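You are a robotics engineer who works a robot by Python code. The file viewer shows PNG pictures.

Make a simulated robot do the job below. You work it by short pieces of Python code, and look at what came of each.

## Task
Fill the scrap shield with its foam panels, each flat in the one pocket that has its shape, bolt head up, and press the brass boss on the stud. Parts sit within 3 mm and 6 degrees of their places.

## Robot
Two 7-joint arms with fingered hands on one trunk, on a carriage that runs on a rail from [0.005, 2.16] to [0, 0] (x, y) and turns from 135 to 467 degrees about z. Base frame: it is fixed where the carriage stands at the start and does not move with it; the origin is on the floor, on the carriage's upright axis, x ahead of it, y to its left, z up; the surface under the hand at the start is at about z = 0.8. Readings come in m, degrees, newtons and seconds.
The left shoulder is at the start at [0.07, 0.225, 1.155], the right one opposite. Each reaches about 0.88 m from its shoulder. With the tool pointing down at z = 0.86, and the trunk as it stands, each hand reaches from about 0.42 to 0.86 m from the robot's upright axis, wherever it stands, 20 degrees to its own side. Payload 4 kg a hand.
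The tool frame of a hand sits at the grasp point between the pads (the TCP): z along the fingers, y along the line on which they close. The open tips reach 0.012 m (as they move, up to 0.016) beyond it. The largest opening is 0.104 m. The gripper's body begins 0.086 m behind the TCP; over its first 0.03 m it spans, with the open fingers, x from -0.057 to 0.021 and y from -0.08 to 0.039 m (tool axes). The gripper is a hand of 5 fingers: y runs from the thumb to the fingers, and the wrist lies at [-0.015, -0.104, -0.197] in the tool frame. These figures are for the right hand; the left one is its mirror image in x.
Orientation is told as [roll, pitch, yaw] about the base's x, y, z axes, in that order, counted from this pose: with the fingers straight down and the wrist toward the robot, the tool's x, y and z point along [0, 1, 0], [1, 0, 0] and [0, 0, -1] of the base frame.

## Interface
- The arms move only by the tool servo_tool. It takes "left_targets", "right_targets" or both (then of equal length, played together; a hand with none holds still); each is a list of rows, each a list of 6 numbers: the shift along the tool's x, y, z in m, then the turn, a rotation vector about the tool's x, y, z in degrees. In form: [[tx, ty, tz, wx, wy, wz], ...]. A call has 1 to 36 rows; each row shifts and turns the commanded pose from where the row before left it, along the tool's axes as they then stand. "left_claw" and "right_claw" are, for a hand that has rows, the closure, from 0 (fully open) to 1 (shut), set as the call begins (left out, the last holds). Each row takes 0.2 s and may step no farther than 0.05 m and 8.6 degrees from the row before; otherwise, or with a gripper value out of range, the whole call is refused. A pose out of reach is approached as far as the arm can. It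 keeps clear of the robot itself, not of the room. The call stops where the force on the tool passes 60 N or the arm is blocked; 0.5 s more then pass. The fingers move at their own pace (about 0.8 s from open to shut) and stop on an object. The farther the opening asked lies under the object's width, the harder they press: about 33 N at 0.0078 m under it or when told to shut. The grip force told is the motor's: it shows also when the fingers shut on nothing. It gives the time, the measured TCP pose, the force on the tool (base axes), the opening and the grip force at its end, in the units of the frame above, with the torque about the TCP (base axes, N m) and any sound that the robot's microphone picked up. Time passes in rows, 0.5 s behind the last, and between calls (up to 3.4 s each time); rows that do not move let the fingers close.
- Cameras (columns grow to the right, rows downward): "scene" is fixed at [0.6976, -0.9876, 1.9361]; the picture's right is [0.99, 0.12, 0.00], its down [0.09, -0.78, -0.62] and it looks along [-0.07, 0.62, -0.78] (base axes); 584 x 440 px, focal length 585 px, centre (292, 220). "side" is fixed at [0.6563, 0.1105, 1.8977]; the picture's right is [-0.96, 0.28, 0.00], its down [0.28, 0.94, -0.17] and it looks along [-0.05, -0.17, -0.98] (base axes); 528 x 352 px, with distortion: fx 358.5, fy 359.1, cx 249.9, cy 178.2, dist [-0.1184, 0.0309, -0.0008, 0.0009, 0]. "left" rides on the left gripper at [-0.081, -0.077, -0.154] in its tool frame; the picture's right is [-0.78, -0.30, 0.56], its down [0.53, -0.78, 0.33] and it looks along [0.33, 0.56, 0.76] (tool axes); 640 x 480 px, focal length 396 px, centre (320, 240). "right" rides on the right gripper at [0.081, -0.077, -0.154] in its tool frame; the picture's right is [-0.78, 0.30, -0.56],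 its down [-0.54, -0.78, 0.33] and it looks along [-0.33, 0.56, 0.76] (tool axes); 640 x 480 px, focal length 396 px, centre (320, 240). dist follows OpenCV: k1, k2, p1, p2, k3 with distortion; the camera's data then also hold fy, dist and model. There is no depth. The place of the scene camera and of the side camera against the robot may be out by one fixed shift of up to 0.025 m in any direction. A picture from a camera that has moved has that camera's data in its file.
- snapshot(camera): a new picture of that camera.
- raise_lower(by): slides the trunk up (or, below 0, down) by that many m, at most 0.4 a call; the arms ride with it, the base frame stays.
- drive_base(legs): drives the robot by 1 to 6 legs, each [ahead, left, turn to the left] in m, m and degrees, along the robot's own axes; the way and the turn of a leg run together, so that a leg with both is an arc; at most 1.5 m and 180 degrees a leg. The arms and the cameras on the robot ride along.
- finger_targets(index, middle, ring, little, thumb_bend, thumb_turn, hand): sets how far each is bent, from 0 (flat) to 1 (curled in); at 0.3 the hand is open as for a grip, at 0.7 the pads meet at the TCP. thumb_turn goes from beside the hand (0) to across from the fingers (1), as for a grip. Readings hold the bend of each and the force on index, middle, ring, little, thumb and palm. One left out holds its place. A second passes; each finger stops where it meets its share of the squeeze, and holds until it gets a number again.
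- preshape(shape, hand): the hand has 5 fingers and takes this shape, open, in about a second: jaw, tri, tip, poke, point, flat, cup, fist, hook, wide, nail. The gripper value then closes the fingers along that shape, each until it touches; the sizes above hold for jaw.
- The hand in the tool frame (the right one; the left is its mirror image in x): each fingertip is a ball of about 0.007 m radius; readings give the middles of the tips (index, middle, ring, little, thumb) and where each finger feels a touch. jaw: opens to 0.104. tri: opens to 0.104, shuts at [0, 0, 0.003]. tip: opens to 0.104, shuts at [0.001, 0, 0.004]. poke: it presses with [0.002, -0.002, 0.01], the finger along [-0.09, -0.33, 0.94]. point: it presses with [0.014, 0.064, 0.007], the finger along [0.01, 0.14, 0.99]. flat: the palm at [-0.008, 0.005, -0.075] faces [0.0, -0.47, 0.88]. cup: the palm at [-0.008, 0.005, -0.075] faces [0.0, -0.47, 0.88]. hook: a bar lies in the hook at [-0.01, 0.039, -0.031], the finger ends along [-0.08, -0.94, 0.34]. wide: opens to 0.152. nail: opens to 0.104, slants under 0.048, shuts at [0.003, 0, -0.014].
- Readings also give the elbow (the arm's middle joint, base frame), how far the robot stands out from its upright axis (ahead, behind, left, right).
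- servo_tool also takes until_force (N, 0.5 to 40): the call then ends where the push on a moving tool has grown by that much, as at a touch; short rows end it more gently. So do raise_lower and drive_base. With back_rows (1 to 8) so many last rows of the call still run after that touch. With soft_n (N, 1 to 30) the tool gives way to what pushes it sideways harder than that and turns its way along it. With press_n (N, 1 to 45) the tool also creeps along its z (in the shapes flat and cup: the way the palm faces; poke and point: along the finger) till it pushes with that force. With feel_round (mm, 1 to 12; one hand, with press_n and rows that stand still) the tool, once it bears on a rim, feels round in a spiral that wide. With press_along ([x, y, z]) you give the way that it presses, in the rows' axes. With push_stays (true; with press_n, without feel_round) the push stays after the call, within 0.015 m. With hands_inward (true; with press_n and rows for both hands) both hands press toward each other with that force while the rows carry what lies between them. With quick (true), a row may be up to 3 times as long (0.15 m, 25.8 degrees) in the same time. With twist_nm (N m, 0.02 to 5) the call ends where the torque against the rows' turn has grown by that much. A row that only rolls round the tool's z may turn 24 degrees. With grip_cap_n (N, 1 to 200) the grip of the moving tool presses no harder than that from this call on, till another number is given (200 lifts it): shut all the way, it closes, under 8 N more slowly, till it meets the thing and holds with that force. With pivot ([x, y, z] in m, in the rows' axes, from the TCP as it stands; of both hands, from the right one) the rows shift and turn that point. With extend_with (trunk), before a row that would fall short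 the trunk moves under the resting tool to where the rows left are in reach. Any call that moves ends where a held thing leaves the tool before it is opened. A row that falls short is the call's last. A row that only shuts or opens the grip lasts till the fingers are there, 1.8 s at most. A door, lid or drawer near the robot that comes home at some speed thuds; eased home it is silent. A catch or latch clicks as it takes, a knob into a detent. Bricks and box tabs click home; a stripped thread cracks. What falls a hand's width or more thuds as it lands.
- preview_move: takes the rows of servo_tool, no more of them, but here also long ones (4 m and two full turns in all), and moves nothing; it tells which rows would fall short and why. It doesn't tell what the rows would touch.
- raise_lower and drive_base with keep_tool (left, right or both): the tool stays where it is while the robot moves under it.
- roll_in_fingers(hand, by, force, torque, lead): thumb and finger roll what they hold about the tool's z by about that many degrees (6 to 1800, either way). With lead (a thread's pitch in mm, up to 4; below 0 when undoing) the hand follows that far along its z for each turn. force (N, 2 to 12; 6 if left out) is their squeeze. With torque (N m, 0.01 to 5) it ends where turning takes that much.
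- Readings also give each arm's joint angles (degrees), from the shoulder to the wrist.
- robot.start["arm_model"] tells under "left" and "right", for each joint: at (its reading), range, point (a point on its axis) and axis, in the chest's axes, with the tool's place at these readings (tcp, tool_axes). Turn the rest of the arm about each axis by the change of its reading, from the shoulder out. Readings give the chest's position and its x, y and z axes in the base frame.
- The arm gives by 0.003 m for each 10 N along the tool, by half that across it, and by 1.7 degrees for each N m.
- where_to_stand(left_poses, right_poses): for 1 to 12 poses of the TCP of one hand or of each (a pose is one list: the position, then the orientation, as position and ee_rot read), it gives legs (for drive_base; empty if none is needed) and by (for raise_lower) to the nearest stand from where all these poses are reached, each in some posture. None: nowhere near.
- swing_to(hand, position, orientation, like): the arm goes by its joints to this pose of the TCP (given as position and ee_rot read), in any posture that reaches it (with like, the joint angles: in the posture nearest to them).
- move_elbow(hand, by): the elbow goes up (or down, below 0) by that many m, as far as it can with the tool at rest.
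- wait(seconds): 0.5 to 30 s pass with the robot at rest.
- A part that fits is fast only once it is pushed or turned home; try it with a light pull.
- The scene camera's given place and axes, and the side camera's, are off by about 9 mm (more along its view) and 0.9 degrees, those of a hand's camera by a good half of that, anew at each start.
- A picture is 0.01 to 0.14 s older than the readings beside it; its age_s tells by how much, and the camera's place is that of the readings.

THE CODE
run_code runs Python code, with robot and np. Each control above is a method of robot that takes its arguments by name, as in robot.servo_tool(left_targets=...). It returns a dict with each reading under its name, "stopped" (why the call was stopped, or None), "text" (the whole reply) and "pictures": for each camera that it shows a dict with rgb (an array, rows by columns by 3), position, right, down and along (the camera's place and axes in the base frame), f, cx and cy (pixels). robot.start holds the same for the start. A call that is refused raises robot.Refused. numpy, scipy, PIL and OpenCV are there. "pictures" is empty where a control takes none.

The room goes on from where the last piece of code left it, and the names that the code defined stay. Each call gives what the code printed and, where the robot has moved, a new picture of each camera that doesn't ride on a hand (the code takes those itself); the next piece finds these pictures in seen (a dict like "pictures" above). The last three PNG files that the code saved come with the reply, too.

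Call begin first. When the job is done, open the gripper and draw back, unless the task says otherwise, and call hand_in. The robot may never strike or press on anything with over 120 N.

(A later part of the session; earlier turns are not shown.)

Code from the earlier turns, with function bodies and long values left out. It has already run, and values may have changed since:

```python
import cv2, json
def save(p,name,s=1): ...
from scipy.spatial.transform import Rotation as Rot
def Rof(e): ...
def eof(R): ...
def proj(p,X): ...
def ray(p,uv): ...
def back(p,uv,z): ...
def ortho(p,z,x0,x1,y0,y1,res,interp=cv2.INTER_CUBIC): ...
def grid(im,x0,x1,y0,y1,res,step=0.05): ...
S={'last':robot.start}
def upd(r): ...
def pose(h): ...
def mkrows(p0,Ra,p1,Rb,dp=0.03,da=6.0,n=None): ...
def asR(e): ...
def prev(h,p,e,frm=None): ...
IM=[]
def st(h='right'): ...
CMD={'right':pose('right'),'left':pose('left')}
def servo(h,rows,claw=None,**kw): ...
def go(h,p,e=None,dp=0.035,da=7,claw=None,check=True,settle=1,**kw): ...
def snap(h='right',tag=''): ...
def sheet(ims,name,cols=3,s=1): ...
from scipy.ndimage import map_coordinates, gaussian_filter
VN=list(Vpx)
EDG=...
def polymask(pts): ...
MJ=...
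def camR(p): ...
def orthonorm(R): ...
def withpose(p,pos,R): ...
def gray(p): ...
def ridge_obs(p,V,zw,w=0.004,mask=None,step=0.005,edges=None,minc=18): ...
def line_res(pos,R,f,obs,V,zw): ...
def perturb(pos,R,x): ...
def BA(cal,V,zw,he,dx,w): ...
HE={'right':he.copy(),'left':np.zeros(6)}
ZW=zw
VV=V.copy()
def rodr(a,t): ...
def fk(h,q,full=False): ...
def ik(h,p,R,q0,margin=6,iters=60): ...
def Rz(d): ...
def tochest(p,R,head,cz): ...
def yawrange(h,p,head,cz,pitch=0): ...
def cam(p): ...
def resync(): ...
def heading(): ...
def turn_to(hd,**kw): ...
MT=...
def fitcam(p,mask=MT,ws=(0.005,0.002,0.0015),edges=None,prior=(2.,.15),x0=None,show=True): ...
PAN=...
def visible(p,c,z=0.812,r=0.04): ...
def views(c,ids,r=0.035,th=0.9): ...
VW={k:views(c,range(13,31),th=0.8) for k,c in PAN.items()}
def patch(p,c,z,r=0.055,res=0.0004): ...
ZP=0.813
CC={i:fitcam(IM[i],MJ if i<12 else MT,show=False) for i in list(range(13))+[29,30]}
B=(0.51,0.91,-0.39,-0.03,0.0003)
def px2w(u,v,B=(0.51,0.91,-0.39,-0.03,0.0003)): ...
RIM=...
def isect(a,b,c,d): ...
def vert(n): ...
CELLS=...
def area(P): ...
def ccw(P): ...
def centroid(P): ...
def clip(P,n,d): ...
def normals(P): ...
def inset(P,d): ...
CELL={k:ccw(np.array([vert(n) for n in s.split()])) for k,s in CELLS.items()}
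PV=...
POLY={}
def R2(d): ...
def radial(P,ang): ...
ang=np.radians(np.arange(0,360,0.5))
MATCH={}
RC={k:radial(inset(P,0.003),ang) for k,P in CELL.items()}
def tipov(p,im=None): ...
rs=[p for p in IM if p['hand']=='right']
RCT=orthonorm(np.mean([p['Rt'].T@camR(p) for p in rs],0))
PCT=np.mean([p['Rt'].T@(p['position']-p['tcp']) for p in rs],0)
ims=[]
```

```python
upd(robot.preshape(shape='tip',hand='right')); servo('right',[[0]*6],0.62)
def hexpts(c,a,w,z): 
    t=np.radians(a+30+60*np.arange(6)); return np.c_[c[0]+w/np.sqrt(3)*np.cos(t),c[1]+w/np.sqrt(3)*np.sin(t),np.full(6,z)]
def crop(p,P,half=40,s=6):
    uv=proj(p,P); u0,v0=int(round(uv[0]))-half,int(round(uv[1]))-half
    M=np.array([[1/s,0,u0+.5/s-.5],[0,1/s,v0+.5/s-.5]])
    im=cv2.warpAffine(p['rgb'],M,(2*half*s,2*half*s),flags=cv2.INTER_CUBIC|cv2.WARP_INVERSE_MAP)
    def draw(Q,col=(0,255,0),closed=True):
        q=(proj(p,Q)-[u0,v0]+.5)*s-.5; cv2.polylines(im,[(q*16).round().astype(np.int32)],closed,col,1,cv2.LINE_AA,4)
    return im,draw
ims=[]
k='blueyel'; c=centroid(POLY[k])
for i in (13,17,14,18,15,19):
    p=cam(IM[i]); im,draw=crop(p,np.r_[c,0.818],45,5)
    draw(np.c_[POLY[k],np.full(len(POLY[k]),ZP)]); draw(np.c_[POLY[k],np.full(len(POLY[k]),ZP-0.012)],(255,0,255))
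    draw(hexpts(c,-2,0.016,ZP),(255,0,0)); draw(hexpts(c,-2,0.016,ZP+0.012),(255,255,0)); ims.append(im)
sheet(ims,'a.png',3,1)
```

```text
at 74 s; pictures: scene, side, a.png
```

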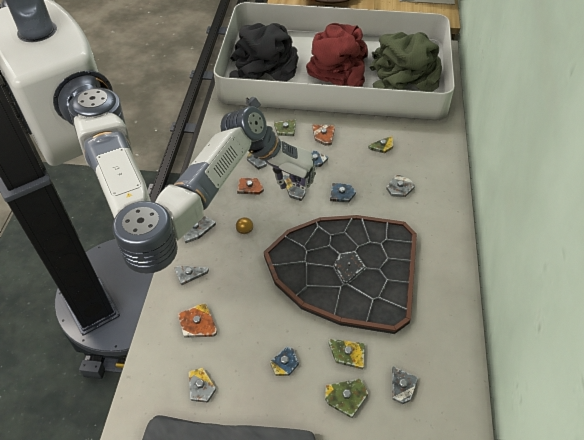

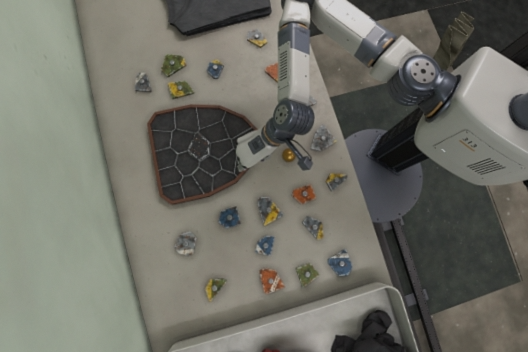

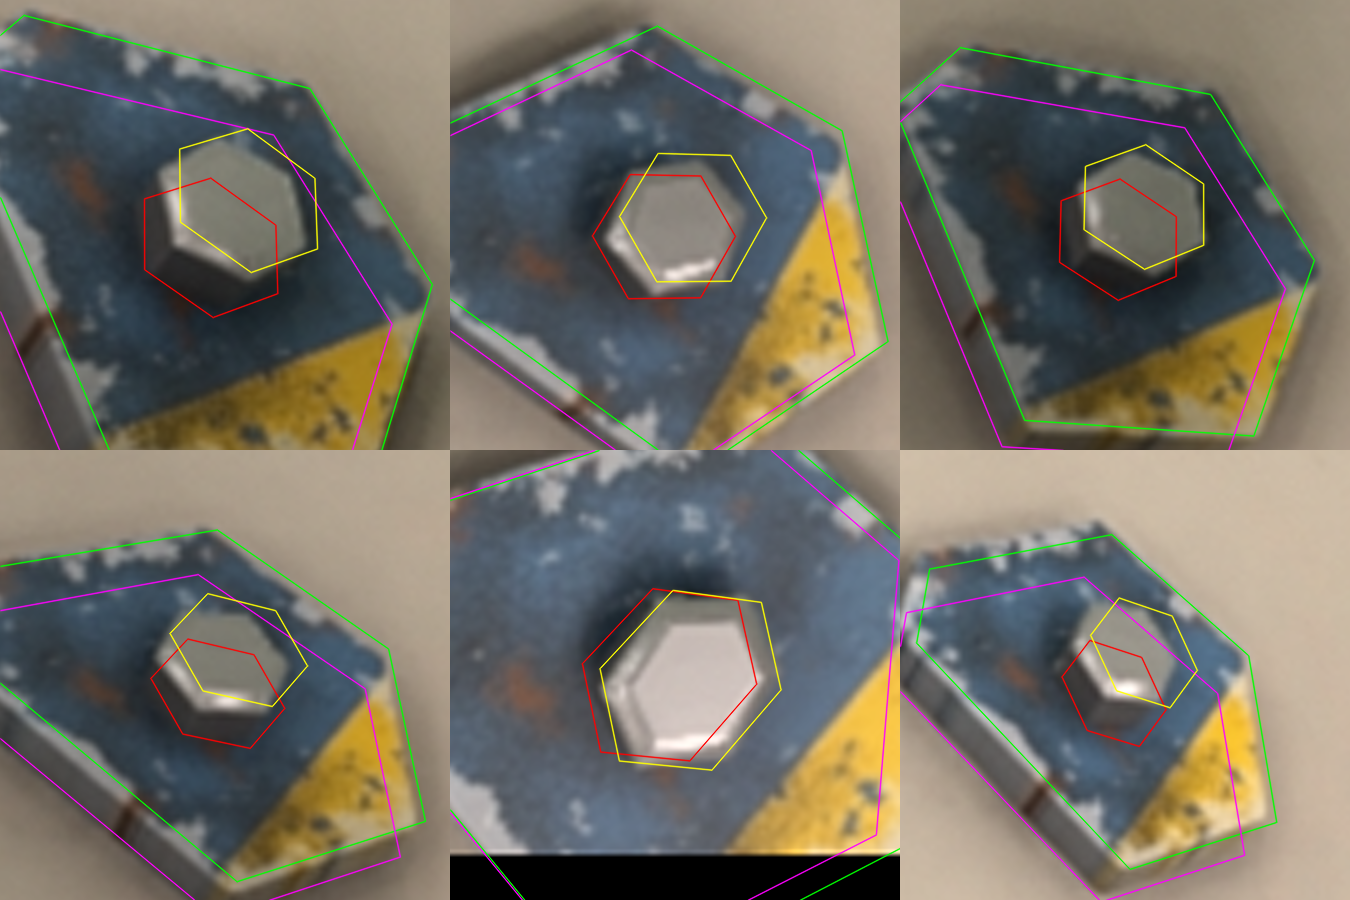

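```python
POCK={k:MATCH[k][1] for k in PAN}
CC0={ck:centroid(inset(P,0.003)) for ck,P in CELL.items()}
MODEL={k:inset(CELL[POCK[k]],0.003)-CC0[POCK[k]] for k in PAN}   # panel frame = pocket frame at its centroid
PP={k:np.r_[centroid(POLY[k]),-MATCH[k][2]] for k in PAN}  # x,y,angle of the panel frame now
def T2(x,P): return P@R2(x[2]).T+x[:2]
def colf(p):
    if 'cf' not in p: p['cf']=gaussian_filter(np.sqrt(p['rgb'].astype(np.float32))*16,(0.5,0.5,0))
    return p['cf']
def samp(img,uv):
    sh=uv.shape[:-1]; u=uv.reshape(-1,2).astype(np.float32); n=len(u); m=-(-n//1000)*1000
    u=np.vstack([u,np.zeros((m-n,2),np.float32)]).reshape(-1,1000,2)
    o=cv2.remap(img,u[...,0],u[...,1],cv2.INTER_CUBIC if img.dtype!=np.uint8 else cv2.INTER_NEAREST,borderMode=cv2.BORDER_REPLICATE)
    return o.reshape(m,-1)[:n].reshape(sh+img.shape[2:])
def blocked(uv,mask):
    b=(uv[...,0]<1)|(uv[...,0]>638)|(uv[...,1]<1)|(uv[...,1]>478)
    if mask is not None: b|=samp(mask.astype(np.uint8),uv)>0
    return b
def edge_prof(p,P,z,w=0.004,mask=None):
    "mean colour gradient across each edge of polygon P"
    N=normals(P); ds=np.arange(-w,w+1e-9,0.0001); out=[]
    for a,b,n in zip(P,np.roll(P,-1,0),N):
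        L=np.linalg.norm(b-a)
        if L<0.008: out.append(None); continue
        ss=np.arange(0.002,L-0.002,0.0005)/L
        Q=a+ss[:,None,None]*(b-a)+ds[None,:,None]*n; uv=proj(p,np.concatenate([Q,np.full(Q.shape[:2]+(1,),z)],-1))
        ok=~blocked(uv,mask).any(1)
        if ok.sum()<6: out.append(None); continue
        g=np.linalg.norm(gaussian_filter(samp(colf(p),uv),(0.7,1.5,0),order=(0,1,0)),axis=-1)
        out.append((ds,np.sqrt(g[ok]),ss[ok],(p['position'][:2]-a)@n/(p['position'][2]-z)))
    return out
def edge_score(p,k,x,z,mask,dd=0.0):
    P=T2(x,MODEL[k]); N=normals(P); Q=[];NN=[]
    for a,b,n in zip(P,np.roll(P,-1,0),N):
        L=np.linalg.norm(b-a); ss=np.arange(0.001,L-0.001,0.0007)/L
        Q.append(a+ss[:,None]*(b-a)+dd*n); NN.append(np.tile(n,(len(ss),1)))
    Q=np.vstack(Q);NN=np.vstack(NN); z_=np.full((len(Q),1),z)
    u1=proj(p,np.c_[Q+NN*0.0004,z_]);u2=proj(p,np.c_[Q-NN*0.0004,z_]); ok=~blocked(u1,mask)
    g=np.linalg.norm(samp(colf(p),u1)-samp(colf(p),u2),axis=-1)
    return np.sqrt(g[ok]).mean()
from scipy.optimize import minimize
def edge_fit(p,k,x0,z,mask,free_d=False,n=6):
    best=None; rng=np.random.default_rng(0)
    for t in range(n):
        s0=np.zeros(4) if t==0 else rng.normal(0,1,4)*[1,1,1.5,0.3]
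        f=lambda v:-edge_score(p,k,x0+v[:3]*[1e-3,1e-3,1],z,mask,v[3]*1e-3 if free_d else 0)
        s=minimize(f,s0,method='Nelder-Mead',options=dict(initial_simplex=s0+np.vstack([np.zeros(4),0.7*np.eye(4)]),xatol=0.03,fatol=0.002))
        if best is None or s.fun<best.fun: best=s
    return x0+best.x[:3]*[1e-3,1e-3,1],best.x[3],-best.fun
def ov_ortho(p,c,z,polys,r=0.055,res=0.00025,label=''):
    im=patch(p,c,z,r,res).copy()
    for P,col in polys:
        q=np.c_[(c[1]+r-P[:,1])/res-.5,(c[0]+r-P[:,0])/res-.5]; cv2.polylines(im,[(q*16).round().astype(np.int32)],True,col,1,cv2.LINE_AA,4)
    if label: cv2.putText(im,label,(3,15),0,0.55,(255,0,0),2)
    return im
ims=[]
for k in PAN:
    p=cam(IM[VW[k][0]]); x,d,sc=edge_fit(p,k,PP[k],ZP,MT,True); print(k,POCK[k],((x-PP[k])*[1e3,1e3,1]).round(1),round(d,2),round(sc,2),[None if e is None else round(1e3*e[0][e[1].mean(0).argmax()],1).item() for e in edge_prof(p,T2(x,MODEL[k]),ZP,0.0025,MT)]); PP[k]=x
    ims.append(ov_ortho(p,x,ZP,[(T2(x,MODEL[k]),(0,255,0))],0.055,0.0003,k))
sheet(ims[:10],'a.png',4,1); sheet(ims[10:],'b.png',4,1)
```

```text
gy_far L1 [-0.9  1.1 -0.5] 0.76 4.6 [-2.2, 0.5, 0.8, 0.7, 2.0]
greenyel M6 [ 0.3  0.  -0. ] 0.15 5.48 [0.1, None, 0.4, -0.1, 0.3]
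green_big B2 [-0.8  0.8 -0.5] 0.13 5.06 [0.1, 0.1, 0.3, 0.1, 0.1, 2.2]
blueyel M3 [-0.7  0.7 -0.5] -0.07 6.05 [-0.2, -0.6, 0.1, -0.0, -0.3, 0.2]
greyyel M5 [-0.7  0.6 -0.2] -0.15 5.49 [None, -0.0, -0.2, -0.3, -0.1, -1.3]
orange_big R1 [-0.8  2.   0.7] 0.05 5.05 [None, 0.1, -0.0, 0.1, 0.1, 2.2, None]
grey_thin B1 [-0.2 -0.2 -0. ] 0.71 5.82 [0.8, -0.1, 0.7, 1.0, 0.6]
grey_big B3 [-0.7  0.9  0.2] 0.4 5.72 [0.4, 0.5, 0.3, None, 0.4, 0.4]
gy_near M4 [-0.3  0.3  1.3] 0.12 6.17 [-0.2, 0.2, -0.1, 0.2, 0.1]
orange_sm T2 [ 0.6  0.5 -0.3] 0.09 5.06 [0.1, 2.0, 0.1, -0.1, 0.1]
gy_mid R2 [-1.1  0.5  0.5] 0.01 5.48 [-0.1, 0.1, -0.0, -0.0, -0.0]
blue_mid T3 [-0.3  0.3 -0.7] 0.48 4.65 [0.4, 0.5, 0.4, 0.9, 0.7]
grey_hex M1 [-0.4  0.4 -1.9] -0.09 5.55 [-0.1, -0.0, -0.2, -0.2, -0.0, 0.1, -0.1]
gy_long L2 [ 0.2 -0.9  0.6] -0.11 5.73 [-0.1, -0.1, 2.2, 2.1, -0.1, -0.1]
blue_white T1 [-0.1  0.4  0.6] 1.18 5.06 [1.3, -0.2, 1.3, 1.1, 1.2]
green_far L3 [-0.4 -0.  -2.2] 0.25 5.23 [0.3, 0.3, 0.2, 2.0, 1.7, 0.3]
orange_white T5 [-1.5  0.7 -0.7] 0.13 5.1 [0.2, -0.3, 0.1, 2.1, -2.2, 0.1]
green_sq T4 [-0.7  1.1  0.3] 0.09 5.31 [-0.0, 0.1, 0.1, 0.2]
blue_big M2 [-0.2  0.   0.4] 0.13 6.35 [0.1, -0.0, 0.2, 0.2, -0.0, 0.2]
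at 74 s; pictures: a.png, b.png
```

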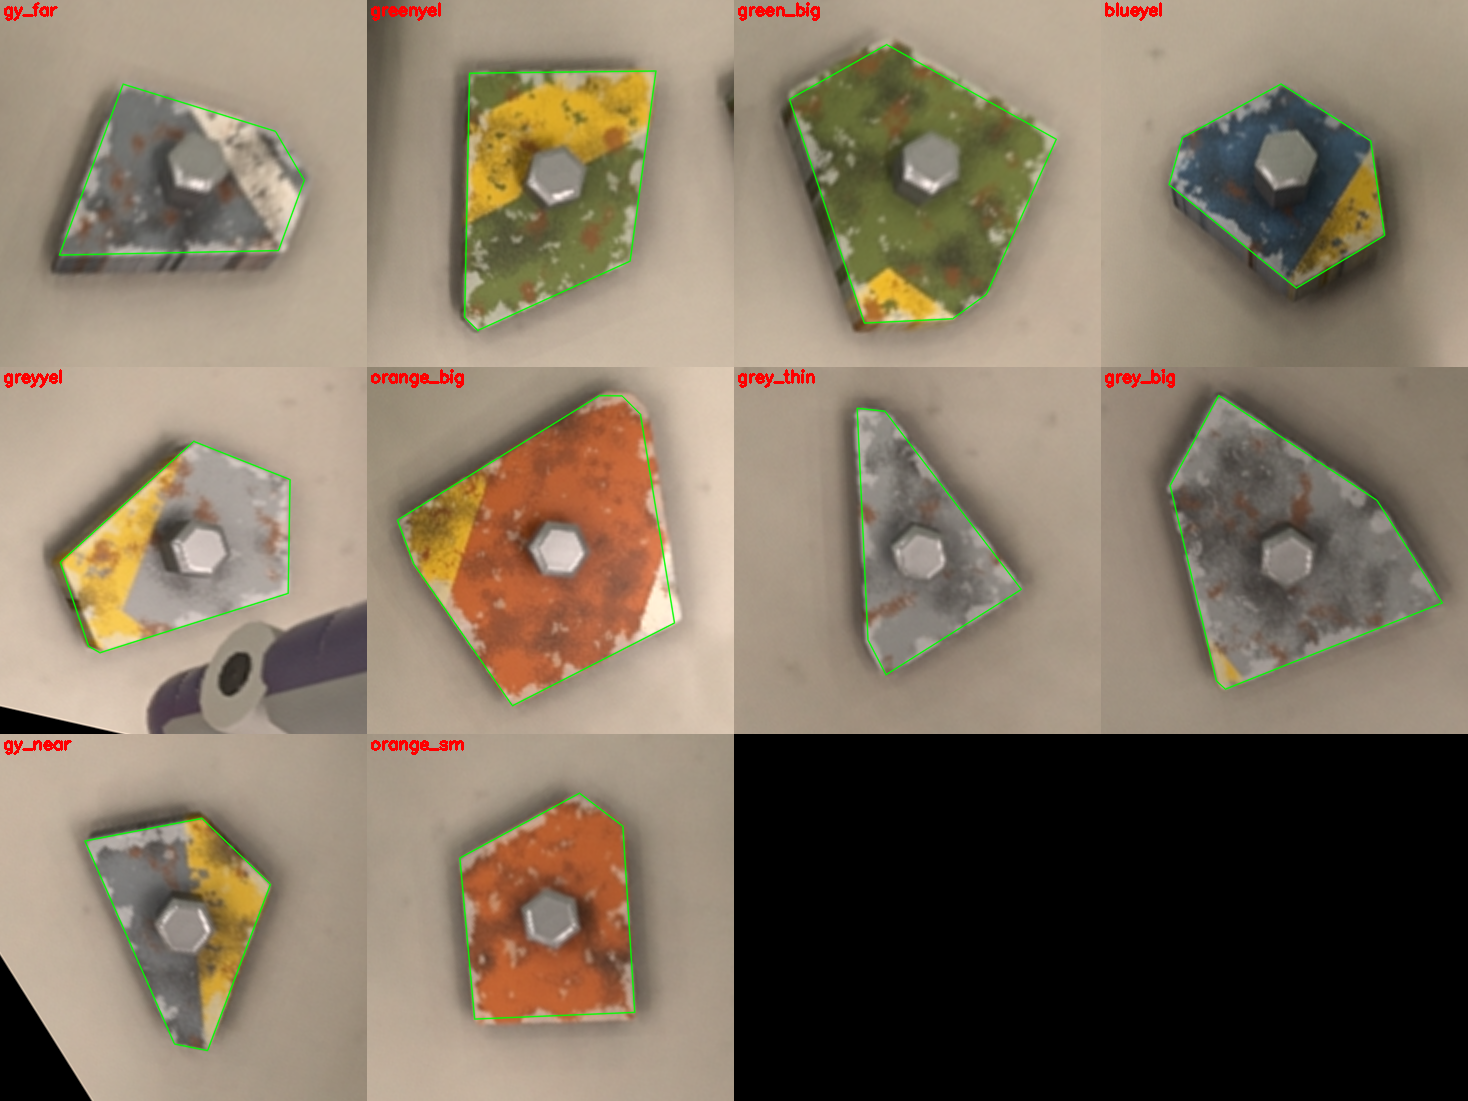

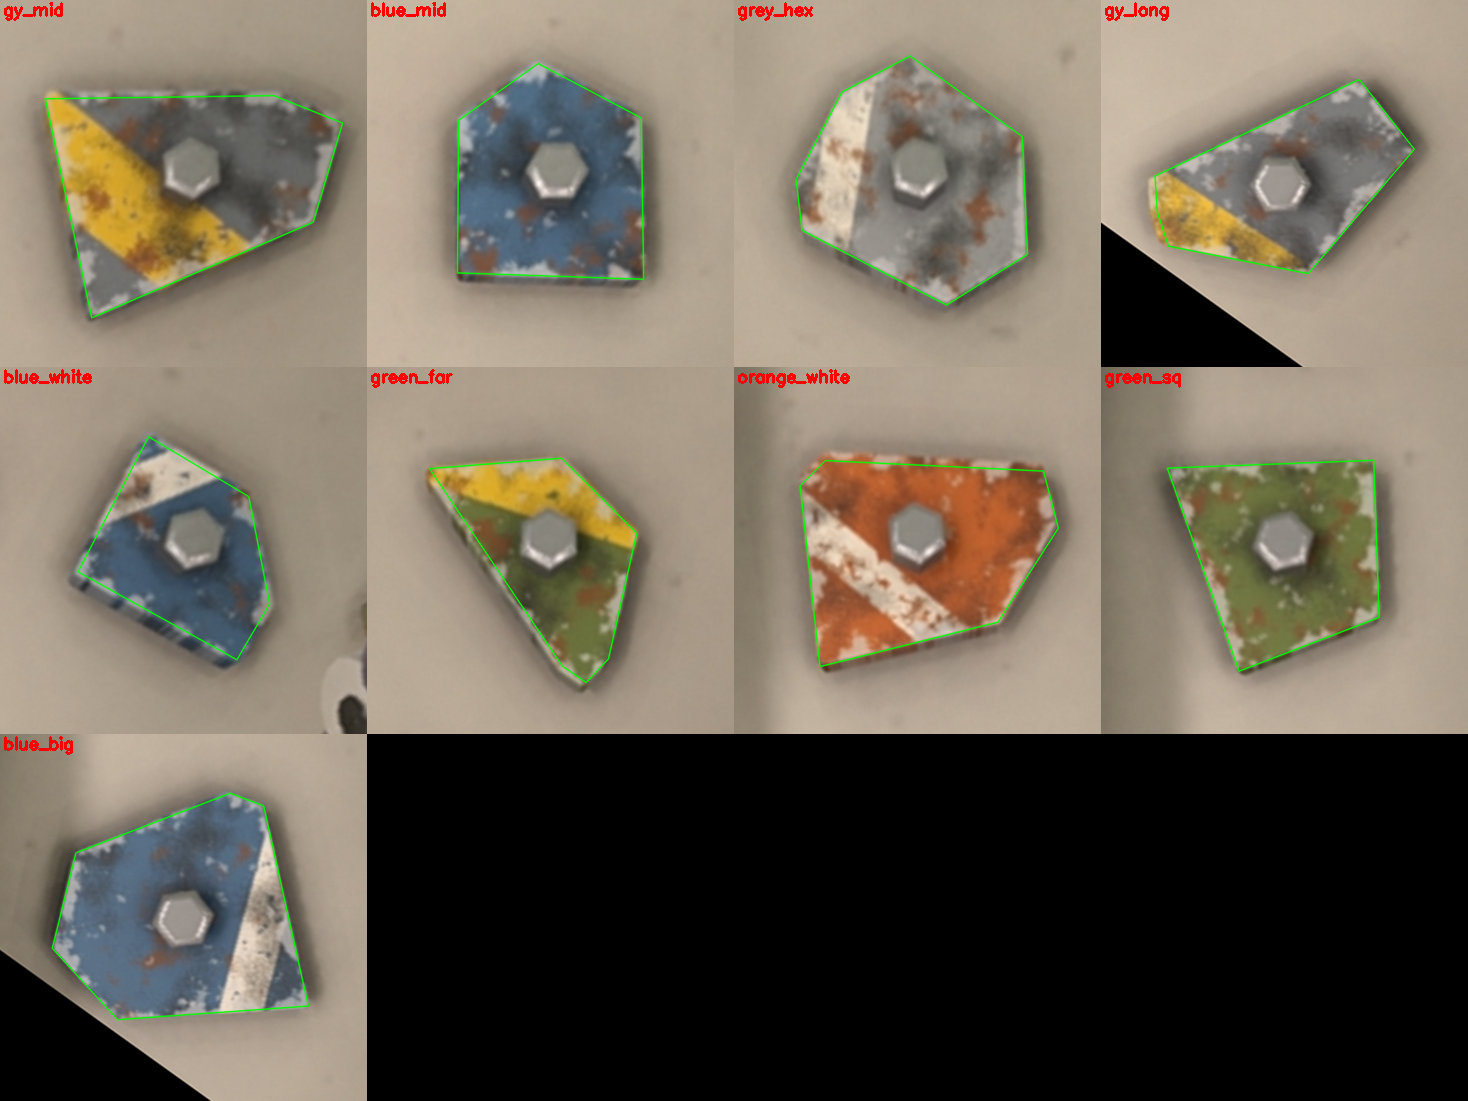

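```python
def onrim(m):
    N=normals(ccw(RIM)); return (np.abs(((m-ccw(RIM))*N).sum(1))<1e-5).any()
def mkmodel(ck,dw=0.00295,dr=0.0010):
    P=CELL[ck]; d=[dr if onrim((a+b)/2) else dw for a,b in zip(P,np.roll(P,-1,0))]; return inset(P,np.array(d))
FULL={ck:mkmodel(ck) for ck in CELL}; CC0={ck:centroid(P) for ck,P in FULL.items()}
MODEL={k:FULL[POCK[k]]-CC0[POCK[k]] for k in PAN}
def hex_score(p,c,a,z,mask):
    sc=0
    for w,zz,wt in ((0.0155,z+0.0085,1),(0.0124,z+0.010,0.7)):
        P=hexpts(c,a,w,zz); N=normals(P[:,:2]); s=np.linspace(.12,.88,9)
        Q=P[:,None]+s[None,:,None]*(np.roll(P,-1,0)-P)[:,None]; n=np.c_[N,np.zeros(6)][:,None]
        u1=proj(p,Q+n*0.0004);u2=proj(p,Q-n*0.0004)
        sc+=wt*np.sqrt(np.linalg.norm(samp(colf(p),u1)-samp(colf(p),u2),axis=-1)).mean()
    return sc
def hex_fit(p,c,z,mask=None):
    best=None
    for a in range(0,60,10):
        s0=np.array([0,0,a/4.]); f=lambda v:-hex_score(p,c+v[:2]*1e-3,v[2]*4,z,mask)
        s=minimize(f,s0,method='Nelder-Mead',options=dict(initial_simplex=s0+np.vstack([np.zeros(3),0.7*np.eye(3)]),xatol=0.03,fatol=0.002))
        if best is None or s.fun<best.fun: best=s
    return c+best.x[:2]*1e-3,best.x[2]*4%60,-best.fun
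ims=[];HEX={}
for k in PAN:
    p=cam(IM[VW[k][0]]); x0=np.r_[centroid(POLY[k]),PP[k][2]]; x,d,sc=edge_fit(p,k,x0,ZP,MT,True); PP[k]=x
    hc,ha,hs=hex_fit(p,x[:2],ZP); HEX[k]=(R2(-x[2])@(hc-x[:2]),(ha-x[2])%60)
    print(k,POCK[k],x.round(4),round(d,2),round(sc,2),[None if e is None else round(1e3*e[0][e[1].mean(0).argmax()],1).item() for e in edge_prof(p,T2(x,MODEL[k]),ZP,0.0025,MT)],'hex',(HEX[k][0]*1e3).round(1),round(HEX[k][1],1),round(ha,1))
    im,draw=crop(p,np.r_[hc,ZP+0.008],25,5); draw(hexpts(hc,ha,0.0155,ZP+0.0085)); ims.append(im)
sheet(ims,'a.png',5,1)
```

```text
gy_far L1 [  0.8644  -0.4746 -16.9907] 0.34 4.76 [-0.0, 0.4, 0.4, 0.3, 0.4] hex [ 0.9 -0.3] 3.4 46.4
greenyel M6 [  0.749   -0.4158 173.9352] 0.1 5.48 [-0.0, None, 0.4, -0.2, 0.3] hex [-0.7 -0. ] 23.8 17.7
green_big B2 [   0.7513   -0.5102 -176.1902] -0.94 4.97 [-0.9, -1.0, -0.3, 0.2, -0.6, 0.9] hex [-1.8  1.4] 27.5 31.3
blueyel M3 [ 0.6185 -0.4522 98.5006] -0.14 6.05 [-0.2, -0.6, 0.1, -0.1, -0.4, 0.1] hex [-0.4 -1.2] 29.4 7.9
greyyel M5 [  0.4548  -0.5229 -70.7407] -0.18 5.48 [None, -0.1, -0.2, -0.3, -0.1, -1.3] hex [ 0.9 -0.3] 56.4 45.7
orange_big R1 [   0.4165   -0.3797 -141.993 ] 0.13 5.52 [None, 0.1, 0.2, 0.2, 0.1, 0.2, None] hex [0.3 0.2] 18.4 56.4
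grey_thin B1 [  0.3691  -0.2572 -29.9585] -0.14 5.9 [-0.1, -0.1, -0.2, -0.0, -0.2] hex [-0.4  0.1] 12.5 42.5
grey_big B3 [ 0.3546 -0.1231 97.0354] -0.37 5.48 [-0.4, -0.0, -0.6, None, -0.2, -0.7] hex [-0.2  0.2] 48.9 25.9
gy_near M4 [ 3.57700e-01  1.60000e-02 -4.36187e+01] 0.05 6.18 [-0.2, 0.2, -0.1, 0.2, 0.1] hex [-0.7  0.5] 34.1 50.5
orange_sm T2 [ 4.660000e-01  3.000000e-02 -1.748857e+02] 0.04 5.42 [-0.0, -0.0, 0.1, -0.2, -0.0] hex [-0.2  0.8] 31.7 36.8
gy_mid R2 [5.873000e-01 4.660000e-02 1.083347e+02] -0.11 5.37 [-1.9, -1.8, -0.1, -0.1, -0.1] hex [-0.7 -0.1] 46.4 34.7
blue_mid T3 [ 7.075000e-01  3.400000e-02 -1.786043e+02] -0.19 4.66 [-0.1, -0.2, -0.1, -0.4, -0.3] hex [-0.6  0.4] 58.4 59.8
grey_hex M1 [  0.8571   0.0735 -58.9249] -0.14 5.55 [-0.2, -0.1, -0.3, -0.2, -0.1, -0.0, -0.2] hex [0.5 0.6] 40.6 41.7
gy_long L2 [0.4677 0.1351 6.973 ] -0.13 5.92 [-0.0, -0.2, 0.1, -0.0, -0.2, -0.1] hex [-0.   0.1] 55.0 1.9
blue_white T1 [   0.627     0.1463 -117.3304] 0.22 5.03 [0.1, -0.9, 0.2, 0.2, 0.2] hex [0.1 1. ] 12.7 15.3
green_far L3 [ 0.8079  0.2247 22.9999] 0.11 5.71 [0.1, 0.1, 0.1, 0.1, -0.1, 0.1] hex [ 0.6 -0.7] 7.5 30.5
orange_white T5 [  0.6401   0.2509 -72.786 ] -0.87 5.03 [-0.8, -1.2, -1.0, 1.5, -1.1, -1.0] hex [0.9 2. ] 50.3 37.5
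green_sq T4 [  0.5301   0.2642 112.2895] -0.99 5.26 [0.5, -1.0, -0.9, -1.0] hex [-0.1 -1. ] 23.4 15.7
blue_big M2 [ 0.4218  0.264  41.4228] 0.08 6.35 [0.1, -0.0, 0.1, 0.1, -0.0, 0.2] hex [-0.3 -0.1] 28.1 9.5
at 74 s; pictures: a.png
```

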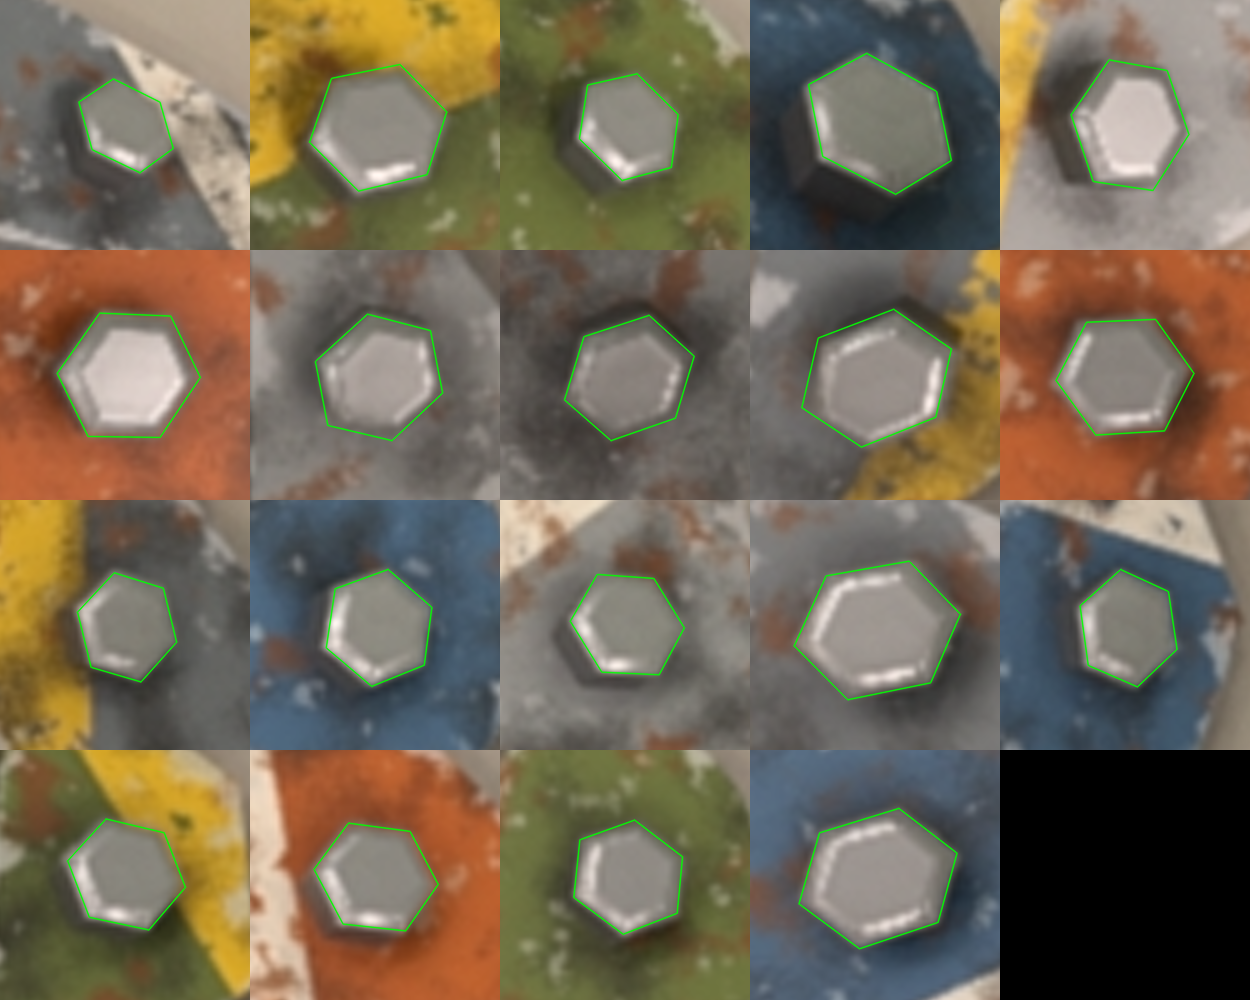

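```python
MO=polymask([(280,350),(300,346),(335,360),(358,360),(370,320),(362,300),(368,272),(345,292),(316,288),(313,258),(335,228),(360,200),(445,146),(500,141),(640,203),(640,480),(400,480),(360,430),(290,416),(278,380)])
MH=polymask([(292,335),(305,324),(306,290),(323,260),(343,228),(380,192),(445,146),(500,141),(640,203),(640,480),(400,480),(363,412),(303,388),(292,360)])
PC_T,RC_T=perturb(PCT,RCT,HE['right'])   # camera in the tool frame
def toolof(c):
    Rt=camR(c)@RC_T.T; return c['position']-Rt@PC_T,Rt
OPEN=0.62; TIPZ=0.0105
def Ry(yaw): return Rof([0,0,yaw])
RES=0.0004; GN=140
gx=(np.arange(-GN,GN+1))*RES; GX,GY=np.meshgrid(gx,gx,indexing='ij'); GP=np.stack([GX,GY,np.zeros_like(GX)],-1)
def inside(P,margin):
    N=normals(P); return ((GP[...,:2]@N.T-(N*P).sum(1))<-margin).all(-1)
def raster(c,R,t,mask,k):
    uv=proj(c,GP@R.T+t); im=samp(colf(c),uv)
    v=R.T@(c['position']-t); sh=-v[:2]/v[2]*0.0105
    s=np.clip((GP[...,:2]@sh)/max(sh@sh,1e-12),0,1); bolt=np.linalg.norm(GP[...,:2]-s[...,None]*sh,axis=-1)<0.0115
    return im,inside(MODEL[k],0.0005)&~bolt&~blocked(uv,mask)
def bp(im,m,s1,s2):
    mf=m.astype(np.float32); a=im*mf[...,None]
    f=lambda s:cv2.GaussianBlur(a,(0,0),s)/np.maximum(cv2.GaussianBlur(mf,(0,0),s),1e-3)[...,None]
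    return f(s1)-f(s2)
REF={}
def track(c,k,R,t,mask,sig=(3,3,1,4,4,5),levels=((3.5,14),(1.6,7),(0.9,5))):
    "6-dof pose of the panel's top face; sig: priors in mm and degrees about the guess (world axes)"
    ri,rm=REF[k]; x=np.zeros(6); sig=np.array(sig,float)
    ps=lambda x:(Rot.from_rotvec(x[3:],degrees=True).as_matrix()@R,t+x[:3]*1e-3)
    for s1,s2 in levels:
        for it in range(8):
            im,m=raster(c,*ps(x),mask,k); m&=rm
            a=bp(ri,m,s1,s2)[m].ravel(); f=lambda x:bp(samp(colf(c),proj(c,GP@ps(x)[0].T+ps(x)[1])),m,s1,s2)[m].ravel()
            b=f(x); J=np.stack([(f(x+d*0.15)-f(x-d*0.15))/0.3 for d in np.eye(6)],1)
            g=np.std(b)/np.std(a); r=b-g*a; sc=1.48*np.median(abs(r))+1e-6; w=1/(1+(r/(2.5*sc))**2)/(sc*sc*40*s1*s1)
            H=J.T@(J*w[:,None])+np.diag(1/sig**2); dx=-np.linalg.solve(H,J.T@(w*r)+x/sig**2); x=x+dx
            if abs(dx).max()<0.02: break
    return (*ps(x),float(np.corrcoef(a,b)[0,1]),np.sqrt(np.diag(np.linalg.inv(H))))
def ang3(R): return Rot.from_matrix(R).as_euler('xyz',degrees=True)
def ov3(c,k,R,t,extra=(),half=110,s=3,label=''):
    im,draw=crop(c,t,half,s); draw(np.c_[MODEL[k],np.zeros(len(MODEL[k]))]@R.T+t)
    for Q,col in extra: draw(Q,col)
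    if label: cv2.putText(im,label,(3,18),0,0.6,(255,0,0),2)
    return im
def setref(c,k,x,mask,z=None): REF[k]=raster(c,Rz(x[2]),np.r_[x[:2],ZP if z is None else z],mask,k)
for k in PAN:
    p=cam(IM[VW[k][0]]); hc=T2(PP[k],HEX[k][0]); x,_,_=edge_fit(p,k,np.r_[hc,PP[k][2]],ZP,MT,False,3); PP[k]=x; setref(p,k,x,MT)
def seqok(h,poses,head=None):
    "preview a chain of poses, as if the trunk stood at that heading"
    p0,Ra=CMD[h]; rows=[]; D=Rz(0 if head is None else heading()-head)
    for p,R in poses:
        p=D@np.array(p,float);R=D@asR(R); rows+=mkrows(p0,Ra,p,R,0.12,30); p0,Ra=p,R
    return robot.preview_move(**{h+'_targets':rows})['text'].split('\n')[0]
def lookpose(xy,yaw,z=None): return np.r_[xy,(ZP if z is None else z)+0.06]+Ry(yaw)@np.array([-0.035,0.012,0])
k='gy_long'; yaw=2
c=CC0[POCK[k]]
print(seqok('right',[(lookpose(PP[k][:2],yaw),Ry(yaw)),(np.r_[PP[k][:2],0.823],Ry(yaw)),(np.r_[PP[k][:2],0.88],Ry(yaw)),(np.r_[c,0.88],Ry(yaw-7)),(np.r_[c,0.83],Ry(yaw-7))]))
print(seqok('right',[(lookpose(PP[k][:2],yaw-60),Ry(yaw-60)),(np.r_[PP[k][:2],0.823],Ry(yaw-60)),(np.r_[PP[k][:2],0.88],Ry(yaw-60)),(np.r_[c,0.88],Ry(yaw-67)),(np.r_[c,0.83],Ry(yaw-67))]))
k='blue_big';c=CC0[POCK[k]]
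for yaw in (9.5,69.5): print(seqok('right',[(lookpose(PP[k][:2],yaw),Ry(yaw)),(np.r_[PP[k][:2],0.823],Ry(yaw)),(np.r_[PP[k][:2],0.88],Ry(yaw)),(np.r_[c,0.88],Ry(yaw-41)),(np.r_[c,0.83],Ry(yaw-41))]))
k='grey_hex';c=CC0[POCK[k]]
for yaw in (-18,41.7): print(seqok('right',[(lookpose(PP[k][:2],yaw),Ry(yaw)),(np.r_[PP[k][:2],0.823],Ry(yaw)),(np.r_[PP[k][:2],0.88],Ry(yaw)),(np.r_[c,0.88],Ry(yaw+59)),(np.r_[c,0.83],Ry(yaw+59))]))
print({k:v.round(3).tolist() for k,v in CC0.items()})
```

```text
every row is in reach
every row is in reach
every row is in reach
right hand would fall short: row 11, 12, 13 (row 11: joint 7 at its end (1 is at the shoulder); short by 0.013 m and 0.0 degrees; another posture of the arm reaches the last pose; with extend_with the robot looks for a place from which the rows are in reach)
right hand would fall short: row 8, 9 (row 8: joint 7 at its end (1 is at the shoulder); short by 0.044 m and 11.0 degrees; another posture of the arm reaches the last pose; with extend_with the robot looks for a place from which the rows are in reach)
right hand would fall short: row 3, 4, 5, 8, 9 (row 3: joint 1, 2 at its end (1 is at the shoulder); short by 0.026 m and 2.0 degrees; another posture of the arm reaches the last pose; with extend_with the robot looks for a place from which the rows are in reach)
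{'T1': [0.852, -0.089], 'T2': [0.851, -0.14], 'T3': [0.85, -0.199], 'T4': [0.849, -0.262], 'T5': [0.829, -0.317], 'L1': [0.797, -0.089], 'M1': [0.79, -0.164], 'M2': [0.788, -0.241], 'R1': [0.754, -0.303], 'L2': [0.752, -0.098], 'M3': [0.719, -0.138], 'L3': [0.694, -0.086], 'M4': [0.66, -0.134], 'M5': [0.674, -0.182], 'M6': [0.679, -0.236], 'R2': [0.681, -0.294], 'B1': [0.62, -0.121], 'B2': [0.59, -0.18], 'B3': [0.611, -0.244]}
at 74 s; pictures: scene, side
```

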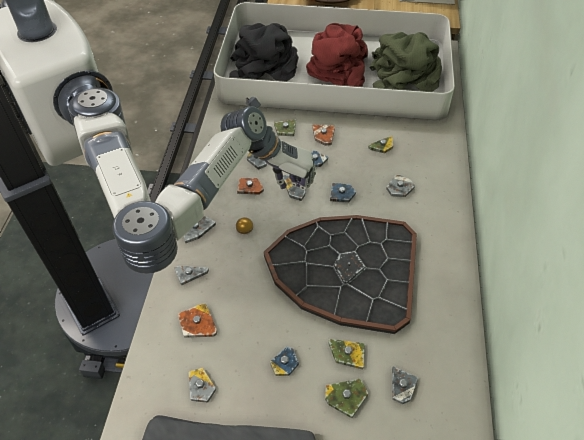

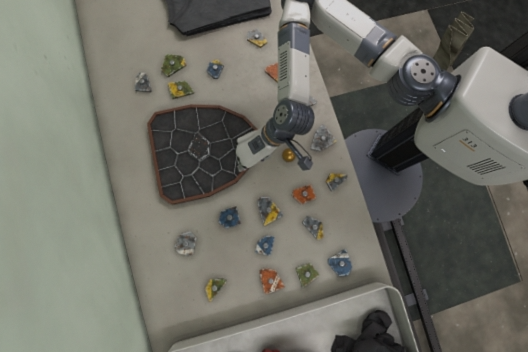

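```python
def look(k,yaw,newref=True):
    r=go('right',lookpose(PP[k][:2],yaw),Ry(yaw),settle=2)
    if r is None: raise RuntimeError('no look')
    c=cam(snap('right','look '+k)); 
    R,t,cc,sd=track(c,k,Rz(PP[k][2]),np.r_[PP[k][:2],ZP],MO,sig=(5,5,.01,.01,.01,5),levels=((6,20),(3.5,14),(1.6,7),(0.9,5)))
    xt=np.r_[t[:2],ang3(R)[2]]
    x,_,sc=edge_fit(c,k,xt,ZP,MO,False,3); hc,ha,hs=hex_fit(c,xt[:2],ZP)
    print('look',k,'moved',((xt[:2]-PP[k][:2])*1e3).round(1),round((xt[2]-PP[k][2]+180)%360-180,1),'cc',round(cc,2),'| edge-tex',((x-xt)*[1e3,1e3,1]).round(1),round(sc,2),'| hex-edge',((hc-x[:2])*1e3).round(1),'hexang',round(ha,1),'was',round((HEX[k][1]+xt[2])%60,1))
    L=dict(c=c,x=x,xt=xt,hc=hc,ha=ha,cc=cc)
    L['im']=ov3(c,k,Rz(x[2]),np.r_[x[:2],ZP],[(hexpts(hc,ha,0.0155,ZP+0.0085),(255,0,0))],label=k)
    if cc>0.55:
        PP[k]=x
        if newref: setref(c,k,x,MO)
    return L
k='gy_long'; yaw=2
go('right',np.r_[lookpose(PP[k][:2],yaw)[:2],0.93],Ry(yaw))
L=look(k,yaw); st()
go('right',np.r_[L['hc'],ZP+TIPZ+0.022],Ry(yaw),settle=2); st(); c=cam(snap('right','hover'))
R,t,cc,sd=track(c,k,Rz(PP[k][2]),np.r_[PP[k][:2],ZP],MO); print(t-np.r_[PP[k][:2],ZP],ang3(R),cc,sd.round(2))
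tp,Rt=toolof(c); print(tp,Rt.T@(t-tp),S['last']['right_fingertips'])
im=c['rgb'].copy(); im[MO]=im[MO]//2+np.uint8([0,60,0]); save(im,'b.png',1.5)
sheet([L['im'],ov3(c,k,R,t)],'a.png',2)
```

```text
look gy_long moved [-1.6 -0.5] 0.0 cc 0.98 | edge-tex [-0.1  0.   0.1] 6.38 | hex-edge [ 0.5 -0.3] hexang 0.9 was 1.9
t 77.0 right [0.4813, 0.1016, 0.8741] [-0.1, -0.2, 2.3] F [0.0, 0.2, -0.3] open 0.0383 grip 0.1 J [76.8, 56.1, -94.1, 136.1, -138.7, 103.1, -62.9]
t 78.0 right [0.467, 0.1353, 0.8457] [-0.1, -0.2, 2.3] F [0.0, -0.4, 0.2] open 0.0383 grip 0.1 J [73.8, 48.0, -95.7, 131.2, -141.4, 104.4, -59.0]
[ 0.00038686  0.00021007 -0.00014559] [-0.10154533 -0.06089392  7.09666391] 0.9915027027777215 [0.03 0.02 0.06 0.04 0.04 0.01]
[0.46669958 0.13399525 0.84653258] [ 0.00091932 -0.00035426  0.03367699] [[0.0004, 0.0259, 0.0037], [-0.0093, -0.0041, -0.0474], [-0.0246, -0.007, -0.0553], [-0.0354, -0.0079, -0.0618], [0.0012, -0.0287, 0.0029]]
at 78 s; pictures: scene, side, b.png, a.png
```

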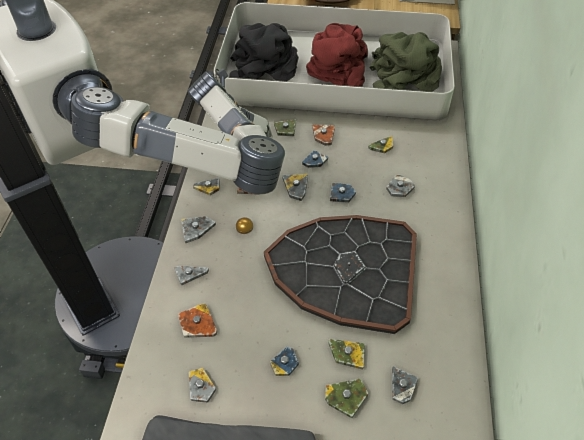

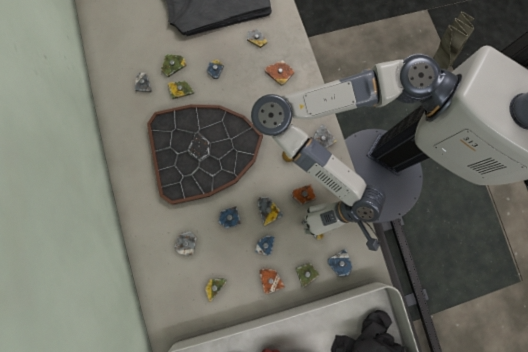

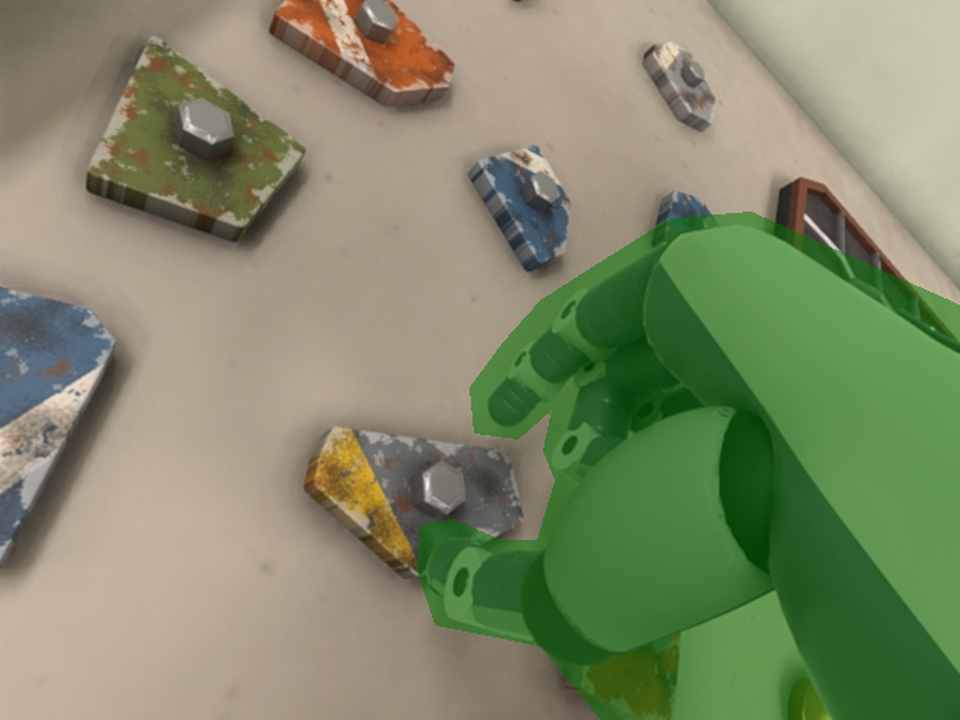

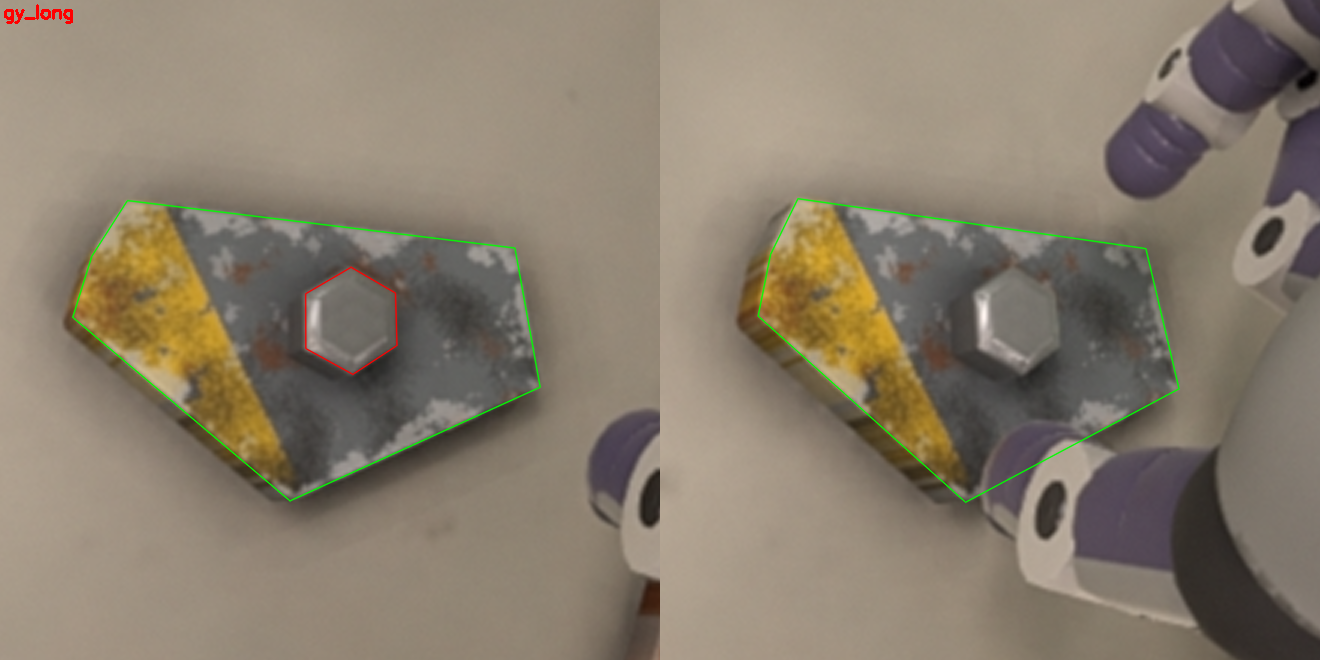

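```python
def rel(d,n=1,claw=None,settle=0,rot=(0,0,0),**kw):
    return servo('right',[[float(v)/n for v in list(d)+list(rot)]]*n+[[0]*6]*settle,claw,**kw)
def show(r=None):
    r=r or S['last']; print('t',r['time'],r['right_position'],r['right_ee_rot'],'F',r['right_ft_force'],'open',r['right_opening'],'grip',r['right_grip_force'],'ff',r['right_finger forces'],'tips',r['right_fingertips'][0],r['right_fingertips'][4],r['stopped'])
r=rel([0.0005,0,0.016],2,claw=0.76,settle=1); show()
r=rel([0,0,0.012],12,until_force=2.5); show(); print(r['text'])
c=cam(snap('right','touch')); R,t,cc,sd=track(c,k,Rz(PP[k][2]),np.r_[PP[k][:2],ZP],MO|MH); print(t-np.r_[PP[k][:2],ZP],ang3(R),cc,sd.round(2))
tp,Rt=toolof(c); print(tp,Rt.T@(t-tp)); save(ov3(c,k,R,t),'a.png')
```

```text
t 79.1 [0.4659, 0.134, 0.8317] [-0.1, -0.2, 2.3] F [0.1, -1.1, -0.5] open 0.0228 grip 0.0 ff [0.1, 0.0, 0.0, 0.0, 0.1, 0.0] tips [0.0012, 0.013, 0.0021] [-0.0006, -0.0131, 0.0006] None
  resync [-0.0009  0.0003  0.0051] stopped in row 11 (right hand): the force on the tool changed by as much as was asked; the commanded pose now lies on the row's line, as far along as the tool got
t 81.8 [0.4657, 0.1352, 0.8226] [-0.1, -0.2, 2.3] F [0.1, 0.4, 0.2] open 0.0241 grip 0.1 ff [0.3, 0.1, 0.0, 0.0, 0.0, 0.0] tips [-0.0003, 0.0202, 0.0049] [-0.0008, -0.0201, 0.0029] stopped in row 11 (right hand): the force on the tool changed by as much as was asked; the commanded pose now lies on the row's line, as far along as the tool got
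time: 81.8
left_position: [0.1577, 0.6124, 1.1981]
left_ee_rot: [0.0, 0.0, 40.9]
left_ft_force: [-0.2, 0.2, -0.1]
left_torque: [0.0, -0.02, -0.02]
left_opening: 0.1037
left_grip_force: 0.1
left_shape: jaw
left_bend: [0.3, 0.3, 0.3, 0.3, 0.3, 0.97]
left_finger forces: [0.1, 0.0, 0.1, 0.1, 0.0, 0.0]
left_fingertips: [[-0.0058, 0.0577, 0.0033], [0.0115, 0.0584, 0.0045], [0.028, 0.0597, -0.0001], [0.0423, 0.0571, -0.0193], [0.0007, -0.0582, 0.0023]]
left_joint angles: [88.8, 60.8, -41.9, 101.4, 74.8, -106.3, 30.8]
left_elbow: [-0.1481, 0.5566, 1.1587]
right_position: [0.4657, 0.1352, 0.8226]
right_ee_rot: [-0.1, -0.2, 2.3]
right_ft_force: [0.1, 0.4, 0.2]
right_torque: [0.03, 0.01, 0.02]
right_opening: 0.0241
right_grip_force: 0.1
right_shape: tip
right_bend: [0.6, 0.93, 0.95, 0.96, 0.61, 1.0]
right_finger forces: [0.3, 0.1, 0.0, 0.0, 0.0, 0.0]
right_fingertips: [[-0.0003, 0.0202, 0.0049], [-0.0087, -0.004, -0.0468], [-0.0241, -0.0068, -0.0558], [-0.0375, -0.008, -0.0622], [-0.0008, -0.0201, 0.0029]]
right_joint angles: [72.9, 47.3, -98.9, 129.6, -144.0, 102.1, -57.4]
right_elbow: [0.5323, -0.1525, 1.0751]
right joints allow a turn about the tool's z of: [260.0, -90.0]
trunk travel left (down, up): [-0.646, 0.294]
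robot x, y, heading: [-0.0036, -0.0009, 41.1]
stands out: [1.657, 0.239, 1.879, 0.529]
chest position: [-0.0006, 0.0001, 1.1514]
chest axes: [[0.7563, 0.6542, 0.0001], [-0.6542, 0.7563, 0.0], [-0.0001, 0.0, 1.0]]
stopped in row 11 (right hand): the force on the tool changed by as much as was asked; the commanded pose now lies on the row's line, as far along as the tool got
[ 0.00063144  0.00039963 -0.00030204] [-0.23128296 -0.01102021  7.18370353] 0.9940515942366004 [0.05 0.03 0.08 0.08 0.07 0.04]
[0.4665495  0.13471571 0.82324639] [0.00039181 0.00014547 0.01054848]
at 82 s; pictures: scene, side, a.png
```

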